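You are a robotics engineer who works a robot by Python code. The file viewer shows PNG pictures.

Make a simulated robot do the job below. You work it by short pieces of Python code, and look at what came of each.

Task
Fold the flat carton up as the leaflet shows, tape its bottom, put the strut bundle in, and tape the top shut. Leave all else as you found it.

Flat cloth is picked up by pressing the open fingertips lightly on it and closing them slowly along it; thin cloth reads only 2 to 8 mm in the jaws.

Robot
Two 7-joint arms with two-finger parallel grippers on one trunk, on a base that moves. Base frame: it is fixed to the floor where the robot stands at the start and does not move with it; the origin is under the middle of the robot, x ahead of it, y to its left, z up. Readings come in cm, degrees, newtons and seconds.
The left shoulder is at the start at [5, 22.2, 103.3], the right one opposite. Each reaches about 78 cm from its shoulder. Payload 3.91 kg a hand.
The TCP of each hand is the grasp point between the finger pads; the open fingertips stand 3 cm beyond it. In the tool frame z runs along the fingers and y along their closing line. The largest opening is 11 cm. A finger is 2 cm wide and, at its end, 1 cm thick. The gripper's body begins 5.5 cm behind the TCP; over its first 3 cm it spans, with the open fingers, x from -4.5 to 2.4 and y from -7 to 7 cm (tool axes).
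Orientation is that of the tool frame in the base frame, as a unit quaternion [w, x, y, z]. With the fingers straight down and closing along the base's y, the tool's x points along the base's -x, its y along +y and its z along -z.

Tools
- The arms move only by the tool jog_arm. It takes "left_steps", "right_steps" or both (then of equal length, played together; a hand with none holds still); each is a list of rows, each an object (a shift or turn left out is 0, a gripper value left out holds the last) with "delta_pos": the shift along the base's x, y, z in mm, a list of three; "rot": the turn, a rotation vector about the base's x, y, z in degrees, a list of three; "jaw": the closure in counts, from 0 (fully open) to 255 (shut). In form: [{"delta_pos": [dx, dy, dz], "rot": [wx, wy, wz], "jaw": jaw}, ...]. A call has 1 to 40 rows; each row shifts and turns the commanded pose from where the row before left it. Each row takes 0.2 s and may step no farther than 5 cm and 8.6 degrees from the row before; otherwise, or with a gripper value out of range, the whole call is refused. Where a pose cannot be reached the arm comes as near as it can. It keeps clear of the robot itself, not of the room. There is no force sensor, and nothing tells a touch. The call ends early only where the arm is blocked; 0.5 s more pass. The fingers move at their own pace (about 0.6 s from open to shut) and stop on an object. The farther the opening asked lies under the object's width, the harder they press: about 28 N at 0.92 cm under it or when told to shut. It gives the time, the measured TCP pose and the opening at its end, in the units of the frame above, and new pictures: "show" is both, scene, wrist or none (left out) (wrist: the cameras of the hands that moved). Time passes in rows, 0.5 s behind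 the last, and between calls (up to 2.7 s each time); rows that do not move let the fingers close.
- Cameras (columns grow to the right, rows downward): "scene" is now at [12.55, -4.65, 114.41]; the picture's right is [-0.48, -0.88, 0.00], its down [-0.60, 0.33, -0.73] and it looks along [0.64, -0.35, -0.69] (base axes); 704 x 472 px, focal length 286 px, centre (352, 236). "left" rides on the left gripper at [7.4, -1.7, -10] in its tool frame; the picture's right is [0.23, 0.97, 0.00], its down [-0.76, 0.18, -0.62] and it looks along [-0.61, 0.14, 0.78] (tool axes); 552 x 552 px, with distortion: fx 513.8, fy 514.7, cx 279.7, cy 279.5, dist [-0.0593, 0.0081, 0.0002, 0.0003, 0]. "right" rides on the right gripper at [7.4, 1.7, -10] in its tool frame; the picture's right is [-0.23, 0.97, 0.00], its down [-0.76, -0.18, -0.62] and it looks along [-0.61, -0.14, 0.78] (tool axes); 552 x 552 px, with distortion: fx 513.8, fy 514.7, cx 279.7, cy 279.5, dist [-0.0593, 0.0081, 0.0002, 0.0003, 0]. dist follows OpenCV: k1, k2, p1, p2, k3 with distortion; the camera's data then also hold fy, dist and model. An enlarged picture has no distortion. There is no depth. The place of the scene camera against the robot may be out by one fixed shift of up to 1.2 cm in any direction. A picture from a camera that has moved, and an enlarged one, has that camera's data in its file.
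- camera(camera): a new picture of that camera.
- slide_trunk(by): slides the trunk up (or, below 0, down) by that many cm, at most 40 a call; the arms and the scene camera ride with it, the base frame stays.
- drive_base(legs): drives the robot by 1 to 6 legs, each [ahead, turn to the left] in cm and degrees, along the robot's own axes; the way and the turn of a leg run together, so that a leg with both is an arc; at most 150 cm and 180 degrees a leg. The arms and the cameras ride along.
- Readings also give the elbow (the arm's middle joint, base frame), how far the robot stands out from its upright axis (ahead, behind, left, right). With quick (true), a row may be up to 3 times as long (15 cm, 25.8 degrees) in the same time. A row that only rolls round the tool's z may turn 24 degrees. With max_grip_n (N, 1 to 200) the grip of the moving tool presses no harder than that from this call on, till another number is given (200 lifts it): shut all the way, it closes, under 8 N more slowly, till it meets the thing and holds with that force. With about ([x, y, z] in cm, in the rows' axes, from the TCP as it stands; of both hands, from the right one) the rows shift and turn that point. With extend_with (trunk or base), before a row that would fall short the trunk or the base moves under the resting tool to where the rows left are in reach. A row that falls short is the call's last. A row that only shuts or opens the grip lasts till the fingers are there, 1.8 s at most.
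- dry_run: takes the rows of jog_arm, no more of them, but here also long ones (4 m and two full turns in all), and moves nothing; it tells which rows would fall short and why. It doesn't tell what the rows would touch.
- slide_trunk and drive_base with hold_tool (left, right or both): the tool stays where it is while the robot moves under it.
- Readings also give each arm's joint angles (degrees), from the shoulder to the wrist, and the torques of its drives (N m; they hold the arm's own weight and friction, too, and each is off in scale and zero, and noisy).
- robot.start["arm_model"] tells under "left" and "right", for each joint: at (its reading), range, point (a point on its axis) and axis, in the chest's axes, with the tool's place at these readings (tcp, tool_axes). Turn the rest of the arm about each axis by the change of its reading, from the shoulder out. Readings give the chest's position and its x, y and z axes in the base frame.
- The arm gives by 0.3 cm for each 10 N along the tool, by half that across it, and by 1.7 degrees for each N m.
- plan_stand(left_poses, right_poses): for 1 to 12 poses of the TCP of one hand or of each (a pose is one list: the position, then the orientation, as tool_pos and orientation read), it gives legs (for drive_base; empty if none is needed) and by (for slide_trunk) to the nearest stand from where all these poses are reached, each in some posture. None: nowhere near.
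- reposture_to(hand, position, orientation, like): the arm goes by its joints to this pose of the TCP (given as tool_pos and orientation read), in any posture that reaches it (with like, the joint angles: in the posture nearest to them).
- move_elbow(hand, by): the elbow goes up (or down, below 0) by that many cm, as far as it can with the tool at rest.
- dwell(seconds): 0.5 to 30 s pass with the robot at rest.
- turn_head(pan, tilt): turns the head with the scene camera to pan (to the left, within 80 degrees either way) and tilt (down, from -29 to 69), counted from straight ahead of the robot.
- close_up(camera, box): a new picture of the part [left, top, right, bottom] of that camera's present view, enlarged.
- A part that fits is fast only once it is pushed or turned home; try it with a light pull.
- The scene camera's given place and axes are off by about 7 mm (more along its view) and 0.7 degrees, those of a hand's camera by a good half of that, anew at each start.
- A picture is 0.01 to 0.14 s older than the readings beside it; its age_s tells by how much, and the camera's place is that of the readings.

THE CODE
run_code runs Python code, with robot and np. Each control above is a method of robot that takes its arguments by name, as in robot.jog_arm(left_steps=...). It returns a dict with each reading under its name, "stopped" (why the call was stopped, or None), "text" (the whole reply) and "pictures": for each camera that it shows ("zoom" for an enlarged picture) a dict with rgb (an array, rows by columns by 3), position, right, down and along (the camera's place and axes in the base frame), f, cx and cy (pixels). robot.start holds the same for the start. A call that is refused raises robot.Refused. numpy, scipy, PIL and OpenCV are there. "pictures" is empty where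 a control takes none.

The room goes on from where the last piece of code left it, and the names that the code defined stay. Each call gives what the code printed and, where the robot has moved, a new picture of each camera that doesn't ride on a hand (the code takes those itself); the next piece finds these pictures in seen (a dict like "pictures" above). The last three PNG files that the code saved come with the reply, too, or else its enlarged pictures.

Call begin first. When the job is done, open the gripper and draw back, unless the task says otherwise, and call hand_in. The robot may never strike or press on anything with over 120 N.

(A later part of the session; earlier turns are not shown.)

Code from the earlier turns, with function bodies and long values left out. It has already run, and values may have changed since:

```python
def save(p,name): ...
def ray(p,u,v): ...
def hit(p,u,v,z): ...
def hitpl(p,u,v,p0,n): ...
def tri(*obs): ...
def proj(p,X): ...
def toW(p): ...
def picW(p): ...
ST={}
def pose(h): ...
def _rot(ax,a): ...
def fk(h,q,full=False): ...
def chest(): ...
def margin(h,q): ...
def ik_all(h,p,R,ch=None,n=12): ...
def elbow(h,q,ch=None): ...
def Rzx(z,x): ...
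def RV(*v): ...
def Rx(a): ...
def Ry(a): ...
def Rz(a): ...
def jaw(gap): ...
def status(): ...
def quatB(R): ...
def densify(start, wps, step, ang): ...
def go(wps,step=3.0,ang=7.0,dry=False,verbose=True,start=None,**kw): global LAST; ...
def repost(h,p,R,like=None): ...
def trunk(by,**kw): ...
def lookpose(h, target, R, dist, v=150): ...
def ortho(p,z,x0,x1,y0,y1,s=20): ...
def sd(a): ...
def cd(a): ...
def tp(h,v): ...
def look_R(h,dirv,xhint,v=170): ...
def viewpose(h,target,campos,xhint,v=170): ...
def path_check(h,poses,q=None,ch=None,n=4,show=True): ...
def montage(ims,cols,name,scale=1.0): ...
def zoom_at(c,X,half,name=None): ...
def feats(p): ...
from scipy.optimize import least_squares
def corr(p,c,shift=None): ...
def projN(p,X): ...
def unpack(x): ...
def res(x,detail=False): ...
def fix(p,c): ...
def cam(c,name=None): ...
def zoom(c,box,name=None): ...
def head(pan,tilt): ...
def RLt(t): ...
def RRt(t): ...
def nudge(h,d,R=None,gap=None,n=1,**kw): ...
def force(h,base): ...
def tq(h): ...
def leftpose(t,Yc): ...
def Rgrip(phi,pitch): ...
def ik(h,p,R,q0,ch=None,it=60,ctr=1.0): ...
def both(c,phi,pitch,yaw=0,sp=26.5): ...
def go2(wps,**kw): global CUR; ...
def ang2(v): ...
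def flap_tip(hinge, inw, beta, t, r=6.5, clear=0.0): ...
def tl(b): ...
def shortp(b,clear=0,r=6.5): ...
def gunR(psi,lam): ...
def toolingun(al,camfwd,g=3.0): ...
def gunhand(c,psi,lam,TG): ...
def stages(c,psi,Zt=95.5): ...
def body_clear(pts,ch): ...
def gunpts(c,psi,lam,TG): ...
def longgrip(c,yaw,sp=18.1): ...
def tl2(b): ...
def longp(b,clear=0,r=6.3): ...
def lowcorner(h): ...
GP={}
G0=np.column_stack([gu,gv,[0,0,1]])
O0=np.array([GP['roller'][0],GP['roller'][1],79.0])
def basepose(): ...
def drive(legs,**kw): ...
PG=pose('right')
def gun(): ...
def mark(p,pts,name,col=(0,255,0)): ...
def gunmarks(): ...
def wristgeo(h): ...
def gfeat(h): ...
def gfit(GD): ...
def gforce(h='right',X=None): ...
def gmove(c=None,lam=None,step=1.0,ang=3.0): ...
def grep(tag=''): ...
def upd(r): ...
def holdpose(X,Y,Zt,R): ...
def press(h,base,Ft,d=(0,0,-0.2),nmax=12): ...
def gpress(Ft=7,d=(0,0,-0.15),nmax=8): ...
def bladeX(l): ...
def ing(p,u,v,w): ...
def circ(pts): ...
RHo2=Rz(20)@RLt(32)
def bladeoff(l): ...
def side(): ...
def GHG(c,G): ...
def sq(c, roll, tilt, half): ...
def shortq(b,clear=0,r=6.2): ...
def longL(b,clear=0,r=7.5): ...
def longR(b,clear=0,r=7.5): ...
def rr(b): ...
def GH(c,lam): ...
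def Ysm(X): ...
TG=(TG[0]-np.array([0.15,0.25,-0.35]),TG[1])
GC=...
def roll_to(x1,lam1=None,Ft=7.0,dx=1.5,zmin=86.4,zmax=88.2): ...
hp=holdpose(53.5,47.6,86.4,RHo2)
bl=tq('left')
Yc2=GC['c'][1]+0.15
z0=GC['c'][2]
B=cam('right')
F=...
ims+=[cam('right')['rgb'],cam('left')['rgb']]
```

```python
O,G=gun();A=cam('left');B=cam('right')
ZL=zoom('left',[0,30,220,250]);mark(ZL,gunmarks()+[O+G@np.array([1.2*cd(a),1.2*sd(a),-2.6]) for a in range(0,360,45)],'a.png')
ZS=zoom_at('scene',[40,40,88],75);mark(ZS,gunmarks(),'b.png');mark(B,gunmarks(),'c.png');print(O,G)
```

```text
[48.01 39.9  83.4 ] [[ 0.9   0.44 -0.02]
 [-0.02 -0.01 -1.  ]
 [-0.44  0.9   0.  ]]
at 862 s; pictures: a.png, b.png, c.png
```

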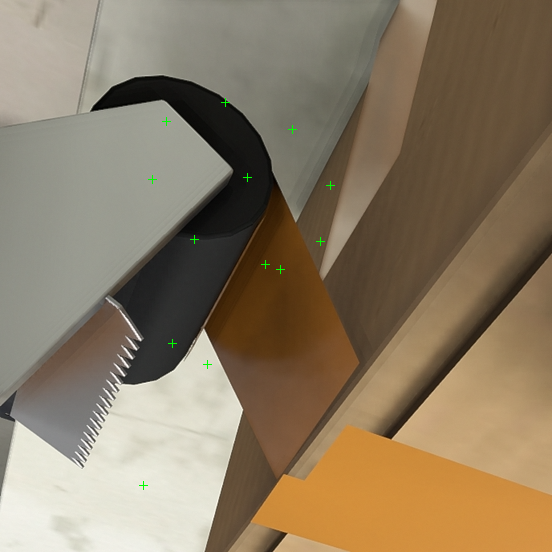

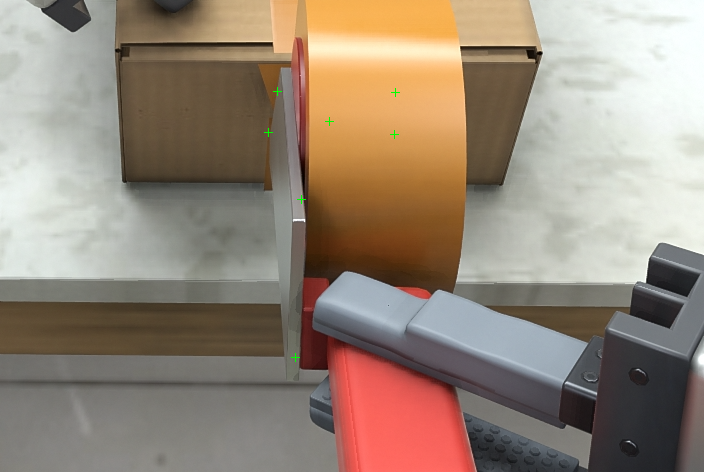

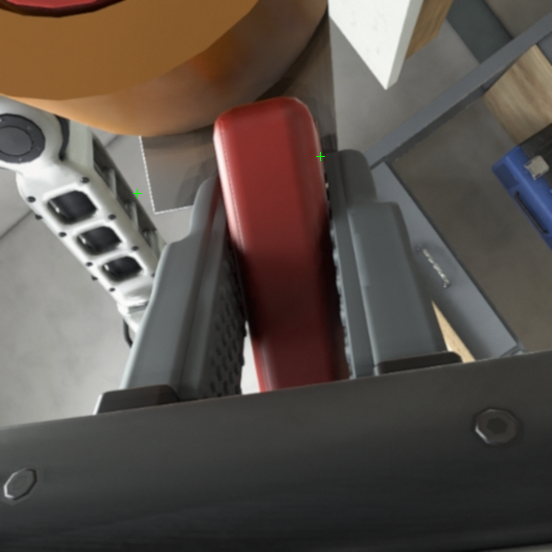

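```python
def fitgun(obs,circ_obs=None):
    O,G=gun()
    def pose_(x): return O+G@x[:3],G@RV(*x[3:])
    def res(x):
        O2,G2=pose_(x);out=[]
        for p,uv,X in obs:
            Xw=O2+G2@np.array(X);d=np.linalg.norm(Xw-p['position']);out+=list((proj(p,Xw)-uv)*d/p['f']/0.1)
        if circ_obs:
            p,uvs=circ_obs
            for uv in uvs:
                y=G2.T@(hitpl(p,*uv,O2+G2[:,2]*-2.6,G2[:,2])-O2);out.append((np.linalg.norm(y[:2])-1.2)/0.1)
        return np.r_[out,x[:3]/2,x[3]/3,x[4]/8,x[5]/2]
    s=least_squares(res,np.zeros(6));print(s.x,np.round(s.fun,1));return pose_(s.x)
O2,G2=fitgun([(ZL,(143,339),[-1.03,2.62,-2.5]),(ZL,(82,466),[-1.03,2.62,2.5]),(B,(155,212),[-17.92,7.53,-2.75]),(ZS,(304,219),[-17.92,7.53,-2.75]),(ZS,(299,378),[-17.96,1.96,-2.75])],
   (ZL,[(92,108),(125,82),(160,76),(225,102),(262,140),(271,180),(255,220),(210,239)]))
p,R=pose('right');TGn=(G2.T@(p-O2),G2.T@R);print(O2,G2,TGn[0],TG[0])
print('corner',hit(ZS,200,60,85.9),hit(ZS,200,45,86.4),'anchor',hitpl(ZL,360,362,[49.5,0,0],[1,0,0]),hitpl(ZL,279,476,[49.5,0,0],[1,0,0]))
```

```text
[-0.71 -0.57  0.38  0.14 -1.27 -0.54] [ 0.1  0.5  0.6  0.3 -1.  -0.7  0.   0.4 -0.6  0.9 -0.2 -0.3  0.  -0.1  0.4  0.1  0.1  0.1 -0.4 -0.3  0.2  0.  -0.2 -0.3]
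[47.12 39.54 83.21] [[ 0.89  0.45 -0.04]
 [-0.04 -0.01 -1.  ]
 [-0.45  0.89  0.01]] [-19.98   3.61   0.44] [-20.66   3.23   0.38]
corner [50.11 45.66 85.9 ] [50.55 45.66 86.4 ] anchor [49.5  45.8  87.17] [49.5  42.12 87.23]
at 862 s; pictures: none, as the robot has not moved
```

```python
TG=TGn
Yc2=hit(ZS,272,48,86.4)[1]-2.4;print('top tape centre',Yc2)
Yc2=float(np.clip(Yc2,39.8,40.4))
go({'right':GH([47.8,Yc2,84.9],65)},step=0.5,ang=2);go({'right':GH([47.8,Yc2,84.9],65)})
GC={'c':np.array([47.8,Yc2,84.9]),'lam':65.0};grep()
press('left',bl,10,nmax=2)
for i in range(12):
    gmove(GC['c']+[0.2,0,0]);F=grep()
    if F[0]<-5.5 or np.linalg.norm(F)>8: break
A=cam('left','a.png')
```

```text
top tape centre 40.11792288884816
right p [31.08 39.8  96.6 ] err [-0.14 -0.1  -0.01] aerr 0.6 gap 2.16 q [  68   63 -123  134  -73  -29   54]
right p [31.41 39.96 96.61] err [ 0.19  0.06 -0.  ] aerr 0.7 gap 2.16 q [  68   63 -123  133  -73  -29   54]
 cmd [47.8  40.12 84.9 ] lam 65 meas [48.12 40.21 85.08] F [ 1.84 -1.21] gap 2.16 Fl [ 5.73 -4.23  7.37]
left [52.81 48.   89.5 ] [ 5.07 -1.04 11.44]
 cmd [48.   40.12 84.9 ] lam 65 meas [48.26 40.25 85.1 ] F [ 1.85 -1.18] gap 2.16 Fl [ 6.86 -3.49  9.53]
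 cmd [48.2  40.12 84.9 ] lam 65 meas [48.53 40.32 85.11] F [ 1.7  -1.14] gap 2.16 Fl [ 6.99 -3.66  9.27]
 cmd [48.4  40.12 84.9 ] lam 65 meas [48.65 40.34 85.04] F [ 1.65 -1.21] gap 2.16 Fl [ 6.75 -3.62  9.65]
 cmd [48.6  40.12 84.9 ] lam 65 meas [48.86 40.32 84.98] F [ 0.22 -1.22] gap 2.16 Fl [ 6.75 -3.24 10.31]
 cmd [48.8  40.12 84.9 ] lam 65 meas [48.74 40.23 84.96] F [-1.58 -0.95] gap 2.16 Fl [ 7.49 -3.88  8.79]
 cmd [49.   40.12 84.9 ] lam 65 meas [48.73 40.22 84.82] F [-3.15 -0.75] gap 2.16 Fl [ 7.53 -3.89  9.16]
 cmd [49.2  40.12 84.9 ] lam 65 meas [48.78 40.27 84.65] F [-4.61 -0.43] gap 2.16 Fl [ 7.61 -3.96  9.  ]
 cmd [49.4  40.12 84.9 ] lam 65 meas [48.95 40.38 84.44] F [-4.02 -1.28] gap 2.23 Fl [ 7.97 -4.3   8.59]
 cmd [49.6  40.12 84.9 ] lam 65 meas [49.16 40.35 84.52] F [-5.91 -0.31] gap 2.27 Fl [ 7.8  -4.18  8.72]
at 870 s; pictures: scene, a.png
```

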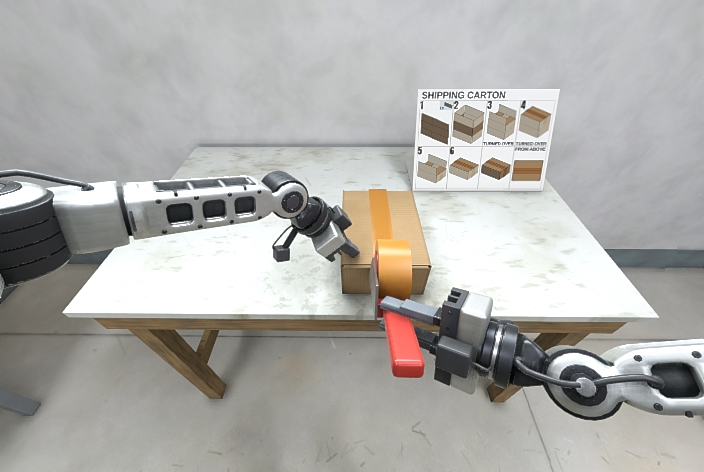

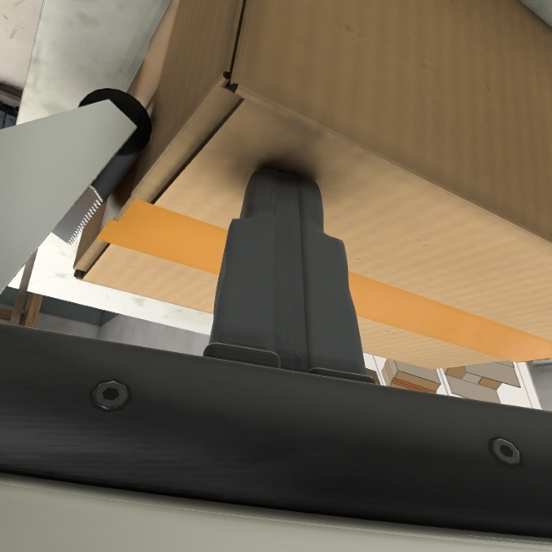

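```python
F0=np.array([1.75,0,-1.2])
gmove(GC['c']+[-0.2,0,0]);F=grep()-F0
for i in range(9):
    if gun()[0][2]<80.4: break
    gmove(GC['c']+[np.clip((5.5+F[0])*0.025,-0.12,0.12),0,-0.65],step=0.33);F=grep()-F0
    if np.linalg.norm(F)>10 or ST['right_finger_gap']>2.35: print('limit');break
A=cam('left','a.png')
```

```text
cmd [49.4  40.12 84.9 ] lam 65 meas [49.16 40.32 84.53] F [-4.92 -0.81] gap 2.27 Fl [ 8.22 -4.51  8.41]
 cmd [49.37 40.12 84.25] lam 65 meas [49.18 40.25 84.14] F [-4.53 -0.22] gap 2.27 Fl [ 8.18 -4.61  7.9 ]
 cmd [49.35 40.12 83.6 ] lam 65 meas [49.23 40.48 83.26] F [-4.66 -0.37] gap 2.27 Fl [ 7.73 -4.17  8.82]
 cmd [49.33 40.12 82.95] lam 65 meas [49.06 40.44 82.71] F [-3.82 -0.62] gap 2.27 Fl [ 7.83 -4.03  8.87]
 cmd [49.33 40.12 82.3 ] lam 65 meas [49.17 40.26 81.95] F [-4.31 -0.03] gap 2.27 Fl [ 8.05 -4.64  8.65]
 cmd [49.31 40.12 81.65] lam 65 meas [49.1  40.44 81.25] F [-4.53 -0.17] gap 2.27 Fl [ 7.9  -3.87  8.52]
 cmd [49.29 40.12 81.  ] lam 65 meas [49.04 40.49 80.72] F [-3.91 -0.7 ] gap 2.27 Fl [ 7.61 -3.99  8.85]
 cmd [49.29 40.12 80.35] lam 65 meas [49.17 40.37 80.11] F [-3.   -0.87] gap 2.27 Fl [ 8.33 -4.77  8.05]
at 875 s; pictures: scene, a.png
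```

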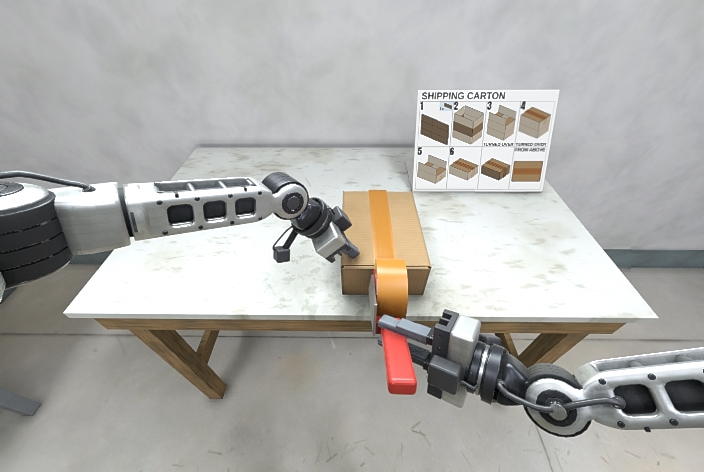

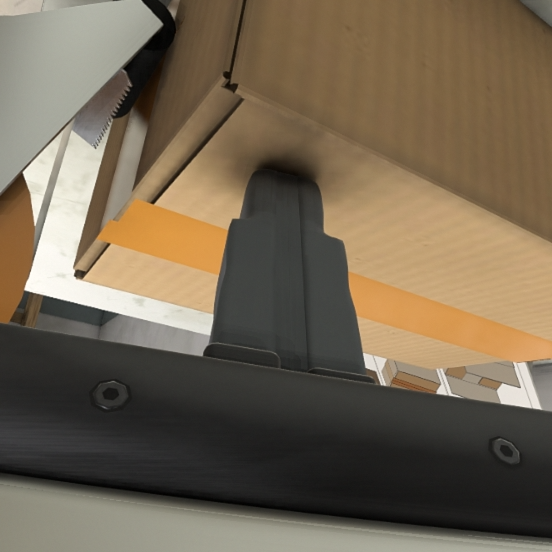

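```python
gmove([47.9,Yc2,80.4],step=0.4);grep()
gmove([47.6,Yc2,82.5],step=0.5);gmove(lam=40,ang=3);F0=grep()
O,G=gun();ZL=zoom('left',[20,0,260,240]);mark(ZL,gunmarks()+[O+G@np.array([1.2*cd(a),1.2*sd(a),-2.6]) for a in range(0,360,45)],'b.png')
```

```text
cmd [47.9  40.12 80.4 ] lam 65 meas [48.29 40.25 80.55] F [ 1.89 -1.41] gap 2.28 Fl [ 7.23 -3.79  9.11]
 cmd [47.6  40.12 82.5 ] lam 40 meas [47.76 40.47 82.61] F [ 1.57 -3.48] gap 2.21 Fl [ 6.53 -3.42 10.42]
at 880 s; pictures: scene, b.png
```

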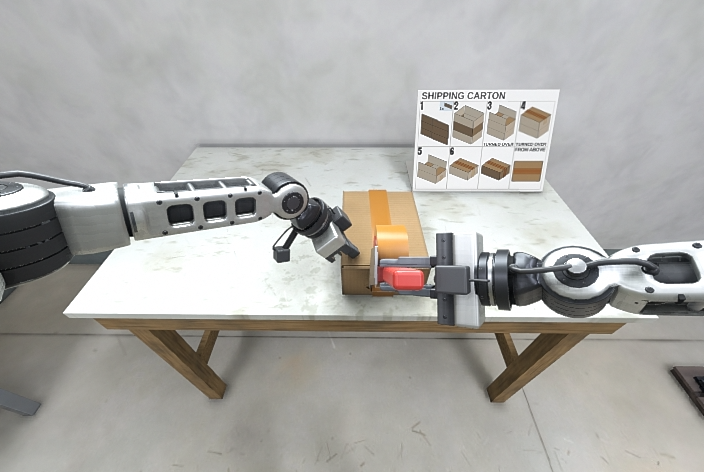

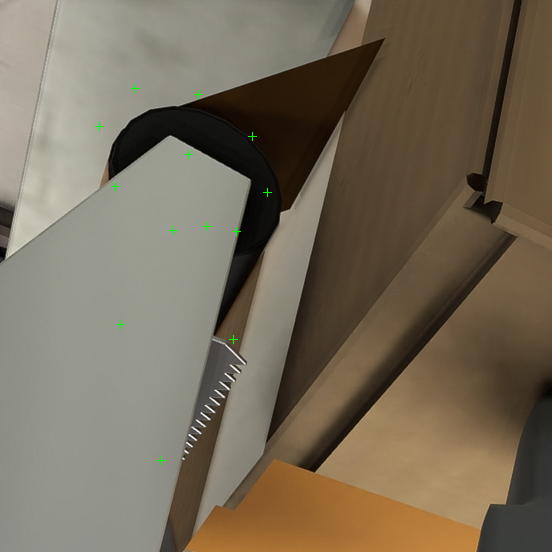

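```python
gmove(GC['c']+[0.3,0,-0.35]);F0=grep();ims=[]
for i in range(9):
    gmove(GC['c']+[0.2,0,0]);F=grep()-F0
    if np.linalg.norm(F)>1.5: ims.append(zoom('left',[20,0,260,240])['rgb'])
    if F[0]<-6.0 or np.linalg.norm(F)>10: break
montage(ims[-3:],3,'a.png',0.75)
```

```text
cmd [47.9  40.12 82.15] lam 40 meas [48.19 40.53 82.14] F [ 0.06 -0.14] gap 2.21 Fl [ 6.45 -3.33 10.05]
 cmd [48.1  40.12 82.15] lam 40 meas [48.36 40.3  82.15] F [ 0.78 -0.77] gap 2.21 Fl [ 6.46 -3.54 10.29]
 cmd [48.3  40.12 82.15] lam 40 meas [48.55 40.36 82.11] F [ 2.   -4.34] gap 2.21 Fl [ 6.93 -3.21 10.01]
 cmd [48.5  40.12 82.15] lam 40 meas [48.62 40.2  82.11] F [-1.66  0.95] gap 2.21 Fl [ 7.22 -3.78  9.7 ]
 cmd [48.7  40.12 82.15] lam 40 meas [48.52 40.35 82.1 ] F [-3.99  3.17] gap 2.21 Fl [ 7.43 -4.58  8.88]
 cmd [48.9  40.12 82.15] lam 40 meas [48.52 40.3  82.05] F [-6.47  5.32] gap 2.23 Fl [ 7.62 -4.18  9.07]
at 883 s; pictures: scene, a.png
```

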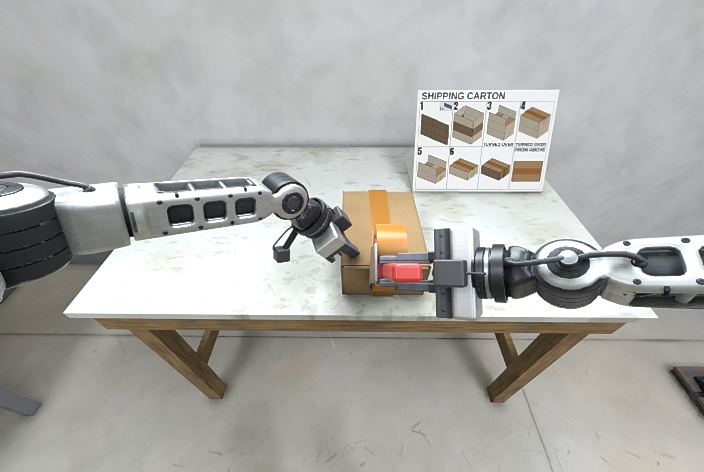

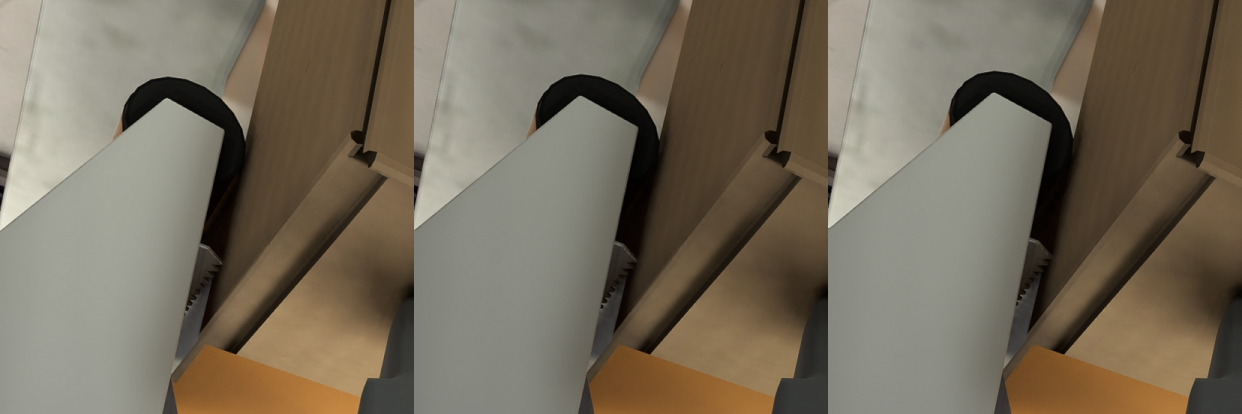

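```python
gmove([47.8,Yc2,82.15],step=0.5);grep();gmove([45.5,Yc2,82.5]);grep()
A=cam('left','a.png');zoom('left',[0,0,260,260],'b.png')
```

```text
cmd [47.8  40.12 82.15] lam 40 meas [48.33 40.29 82.22] F [ 1.05 -1.43] gap 2.23 Fl [ 6.62 -3.27 10.05]
 cmd [45.5  40.12 82.5 ] lam 40 meas [45.87 40.17 82.65] F [ 0.6  -1.43] gap 2.23 Fl [ 7.21 -4.39  9.04]
at 885 s; pictures: scene, a.png, b.png
```

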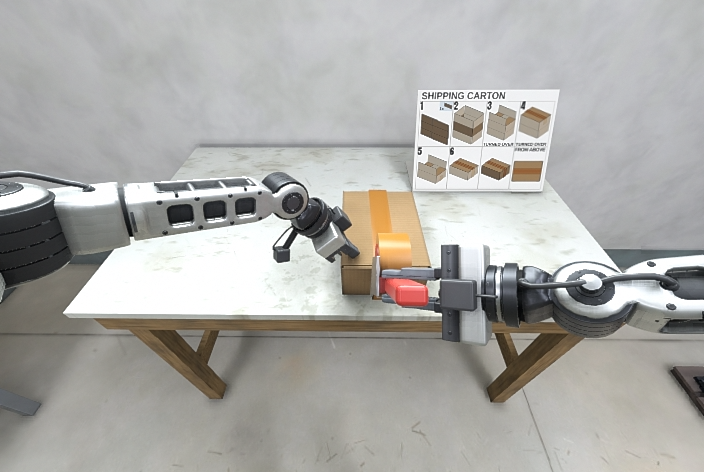

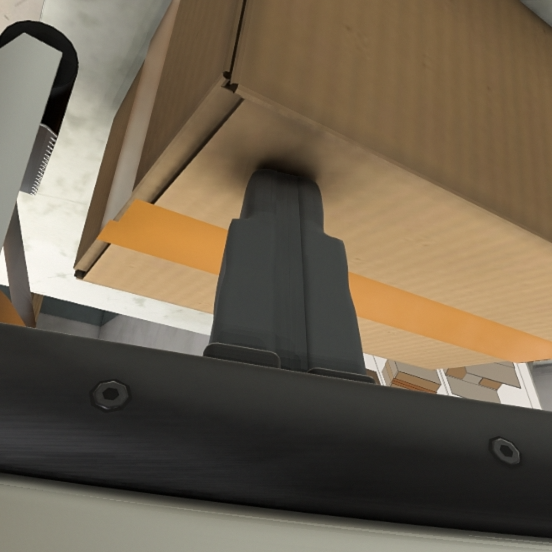

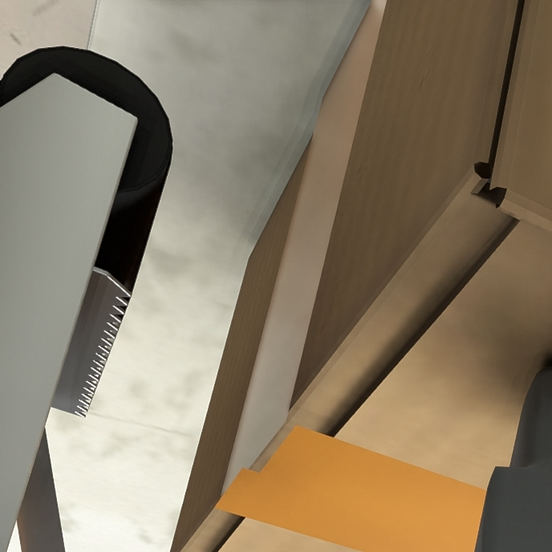

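```python
nudge('left',[0,0,2],n=4)
go([{'left':([50,58,98],RLt(32))},{'left':([40,72,108],RLt(32))}],verbose=False)
Wp=[{'right':GH([44,38,88],42)},{'right':GH([54,34,98],50)},{'right':GH([64,32,102],80)},{'right':GHG([68,34,102],G0)}]
path_check('right',[pose('right')]+[w['right'][:2] for w in Wp])
r=go(Wp,dry=True)
if 'every row' in r['text']: go(Wp,ang=5)
Z=zoom_at('scene',[60,40,84],70,'a.png')
```

```text
[ 35.68  39.94 100.05] [ 0.36  0.84 -0.4 ] [  86.   63. -120.  132.  -18.   -8.   40.] err 0.0 elb [ 20.41  -0.92 119.7 ]
[ 33.31  37.71 105.26] [ 0.37  0.84 -0.4 ] [  84.   76. -107.  142.   57.  -10.  -34.] err 0.0 elb [ 14.48  -3.61 120.  ]
[ 41.01  33.74 113.61] [ 0.42  0.84 -0.34] [ 75.  77. -77. 129. 113. -24. -84.] err 0.0 elb [ 13.84  -3.79 119.78]
[ 44.95  31.82 109.02] [ 0.54  0.84 -0.09] [  13.   56.  -19.  120.  109.  -28. -130.] err 0.0 elb [ 10.99   0.42 105.33]
[ 47.85  31.53 102.44] [ 0.51  0.16 -0.85] [  75.   51.  -78.  119.   56.  -74. -128.] err 0.0 elb [ 25.01   2.89 116.65]
every row is in reach
right p [ 47.83  31.5  102.42] err [-0.02 -0.03 -0.02] aerr 0.3 gap 2.21 q [ 112   46 -124  118 -117   50   66]
at 896 s; pictures: scene, a.png
```

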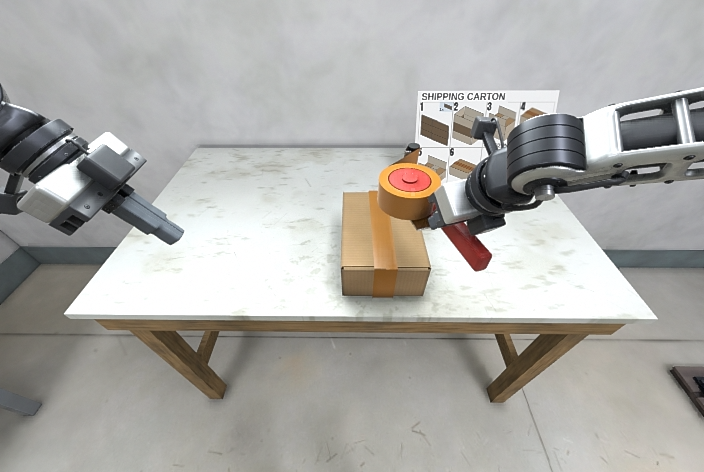

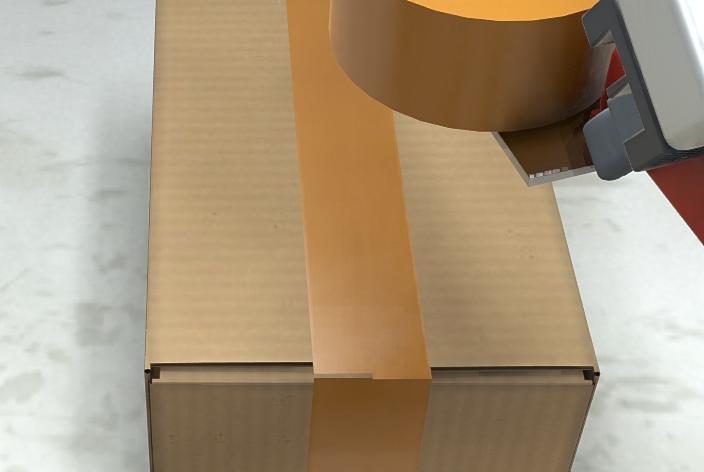

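```python
drive([[0,70-basepose()[2]],[20,0],[0,-70]])
drive([[24-basepose()[0],-basepose()[2]]])
pg2,Rg2=GHG([O0[0],O0[1],79.2],G0);print(pg2,PG[0])
Wp=[{'right':(pg2+[-2,0,14],Rg2)},{'right':(pg2+[0,0,3],Rg2)}]
r=go(Wp,dry=True)
if 'every row' in r['text']: go(Wp,step=2);print(toW(ST['right_elbow']))
Z=zoom_at('scene',[88,66,80],70,'a.png');B=cam('right','b.png')
```

```text
base [ 7.  65.6 -1.7] None
base [23.3 65.8  0. ] None
[81.94 64.65 79.64] [81.55 63.74 79.28]
every row is in reach
right p [81.71 64.82 82.6 ] err [-0.23  0.17 -0.04] aerr 0.2 gap 2.21 q [  79    5 -121   62 -120   36   66]
[ 57.6   42.34 114.39]
at 909 s; pictures: scene, a.png, b.png
```

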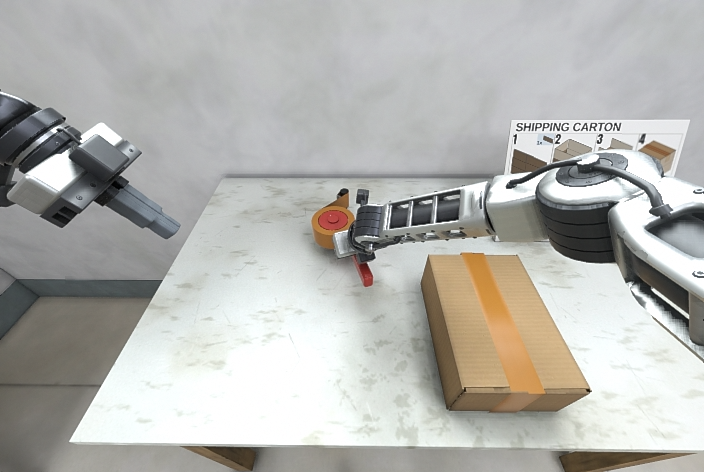

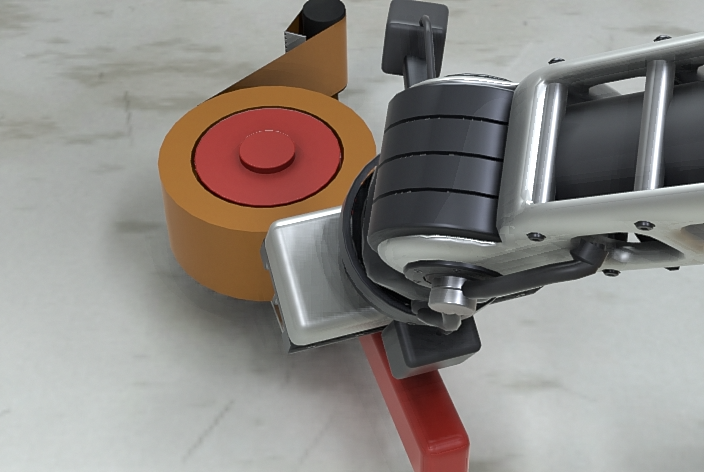

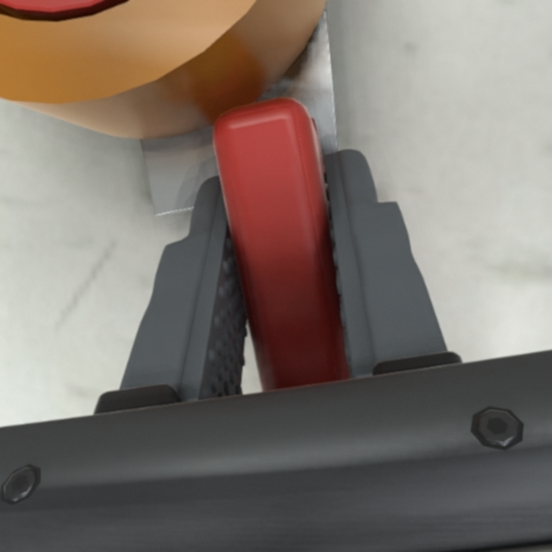

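```python
go({'right':(pg2+[0,-0.5,1.0],Rg2)},step=0.7);br=tq('right')
for i in range(10):
    nudge('right',[0,0,-0.2]);F=force('right',br);print(pose('right')[0],F)
    if F[2]>4.0 or pose('right')[0][2]<79.1: break
PE=pose('right')
for g in(2.8,3.4,4.2): nudge('right',[0,0,0],gap=g,n=2)
go({'right':(PE[0]-PE[1][:,2]*8,None)},step=1.2,verbose=False);B=cam('right','b.png')
go({'right':([66,50,104],None,11)},verbose=False)
Z=zoom_at('scene',[88,66,80],70);mark(Z,list(GP.values()),'a.png')
```

```text
right p [81.95 64.13 80.75] err [ 0.01 -0.03  0.11] aerr 0.3 gap 2.21 q [  76    4 -123   57 -121   33   66]
[81.94 64.01 80.48] [ 0.66  0.28 -0.98]
[81.85 63.99 80.31] [ 1.25  0.65 -1.84]
[82.05 64.06 80.19] [-0.81 -0.36  0.72]
[82.05 64.19 79.95] [-0.54 -0.35  0.78]
[81.98 64.2  79.72] [-0.54 -0.71  1.62]
[81.98 64.13 79.67] [0.05 0.21 1.5 ]
[81.96 64.12 79.66] [-0.87 -0.58  7.26]
at 922 s; pictures: scene, b.png, a.png
```

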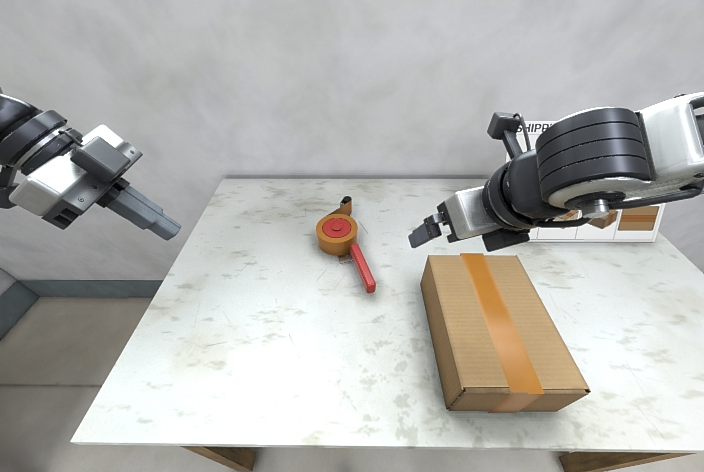

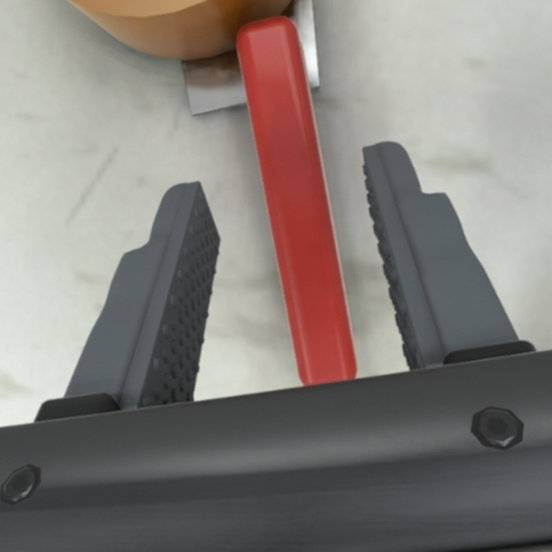

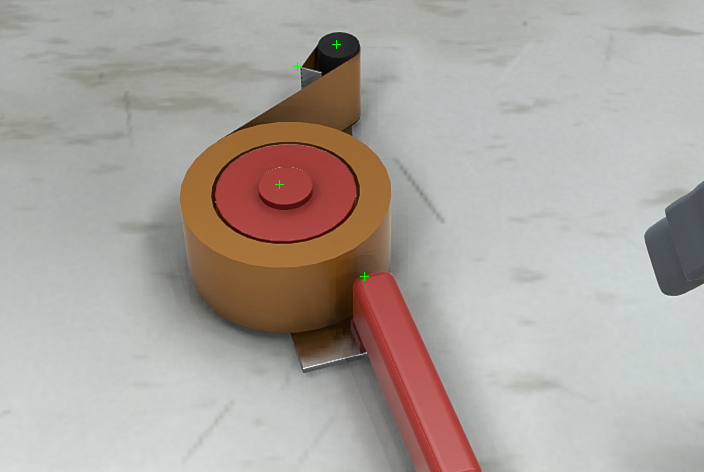

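```python
go({'right':([60,28,110],None,11),'left':(None,None,11)},verbose=False)
drive([[-14,0]])
upd(robot.dwell(seconds=20))
Sx=head(-22,40)
Z=zoom_at('scene',[62,40,83],75,'a.png')
print('top corners',[proj(Sx,X) for X in([90.82,28.08,76.2],[91.05,-15.64,76.2])])
status()
```

```text
base [ 9.6 65.9  0.1] None
top corners [array([370.32, 219.26]), array([476.62, 192.45])]
left p [ 49.32  90.16 108.1 ] z [ 0.   -0.53 -0.85] x [ 0.    0.85 -0.53] gap 10.97 q [ 86  73 -81 109 117 -77 -56] tq [ 6.61 -0.07  3.95  0.34  0.4   0.37  0.04]
right p [ 45.7   27.96 109.82] z [ 0.51  0.16 -0.85] x [0.8  0.26 0.53] gap 11.0 q [ 132  104 -116  129  -94   76   10] tq [ 3.32 -5.81  5.35  0.02 -0.09 -0.55  0.05]
t 947.0 chest [  9.31  65.48 121.61] stopped None
at 947 s; pictures: scene, a.png
```

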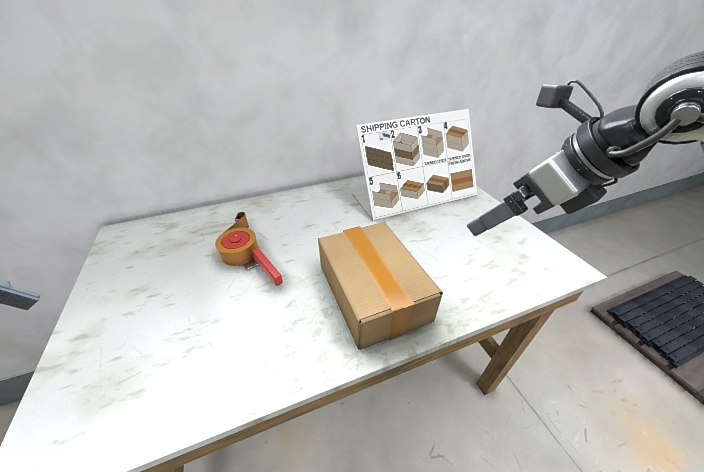

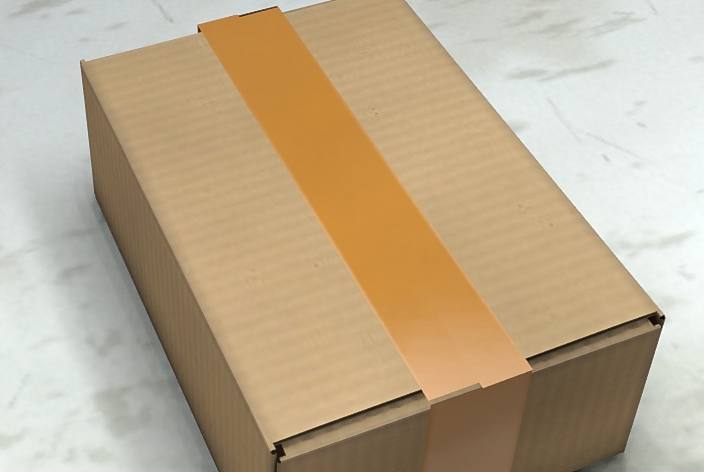

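Request:
hand_in()

```text
Handed in.
```

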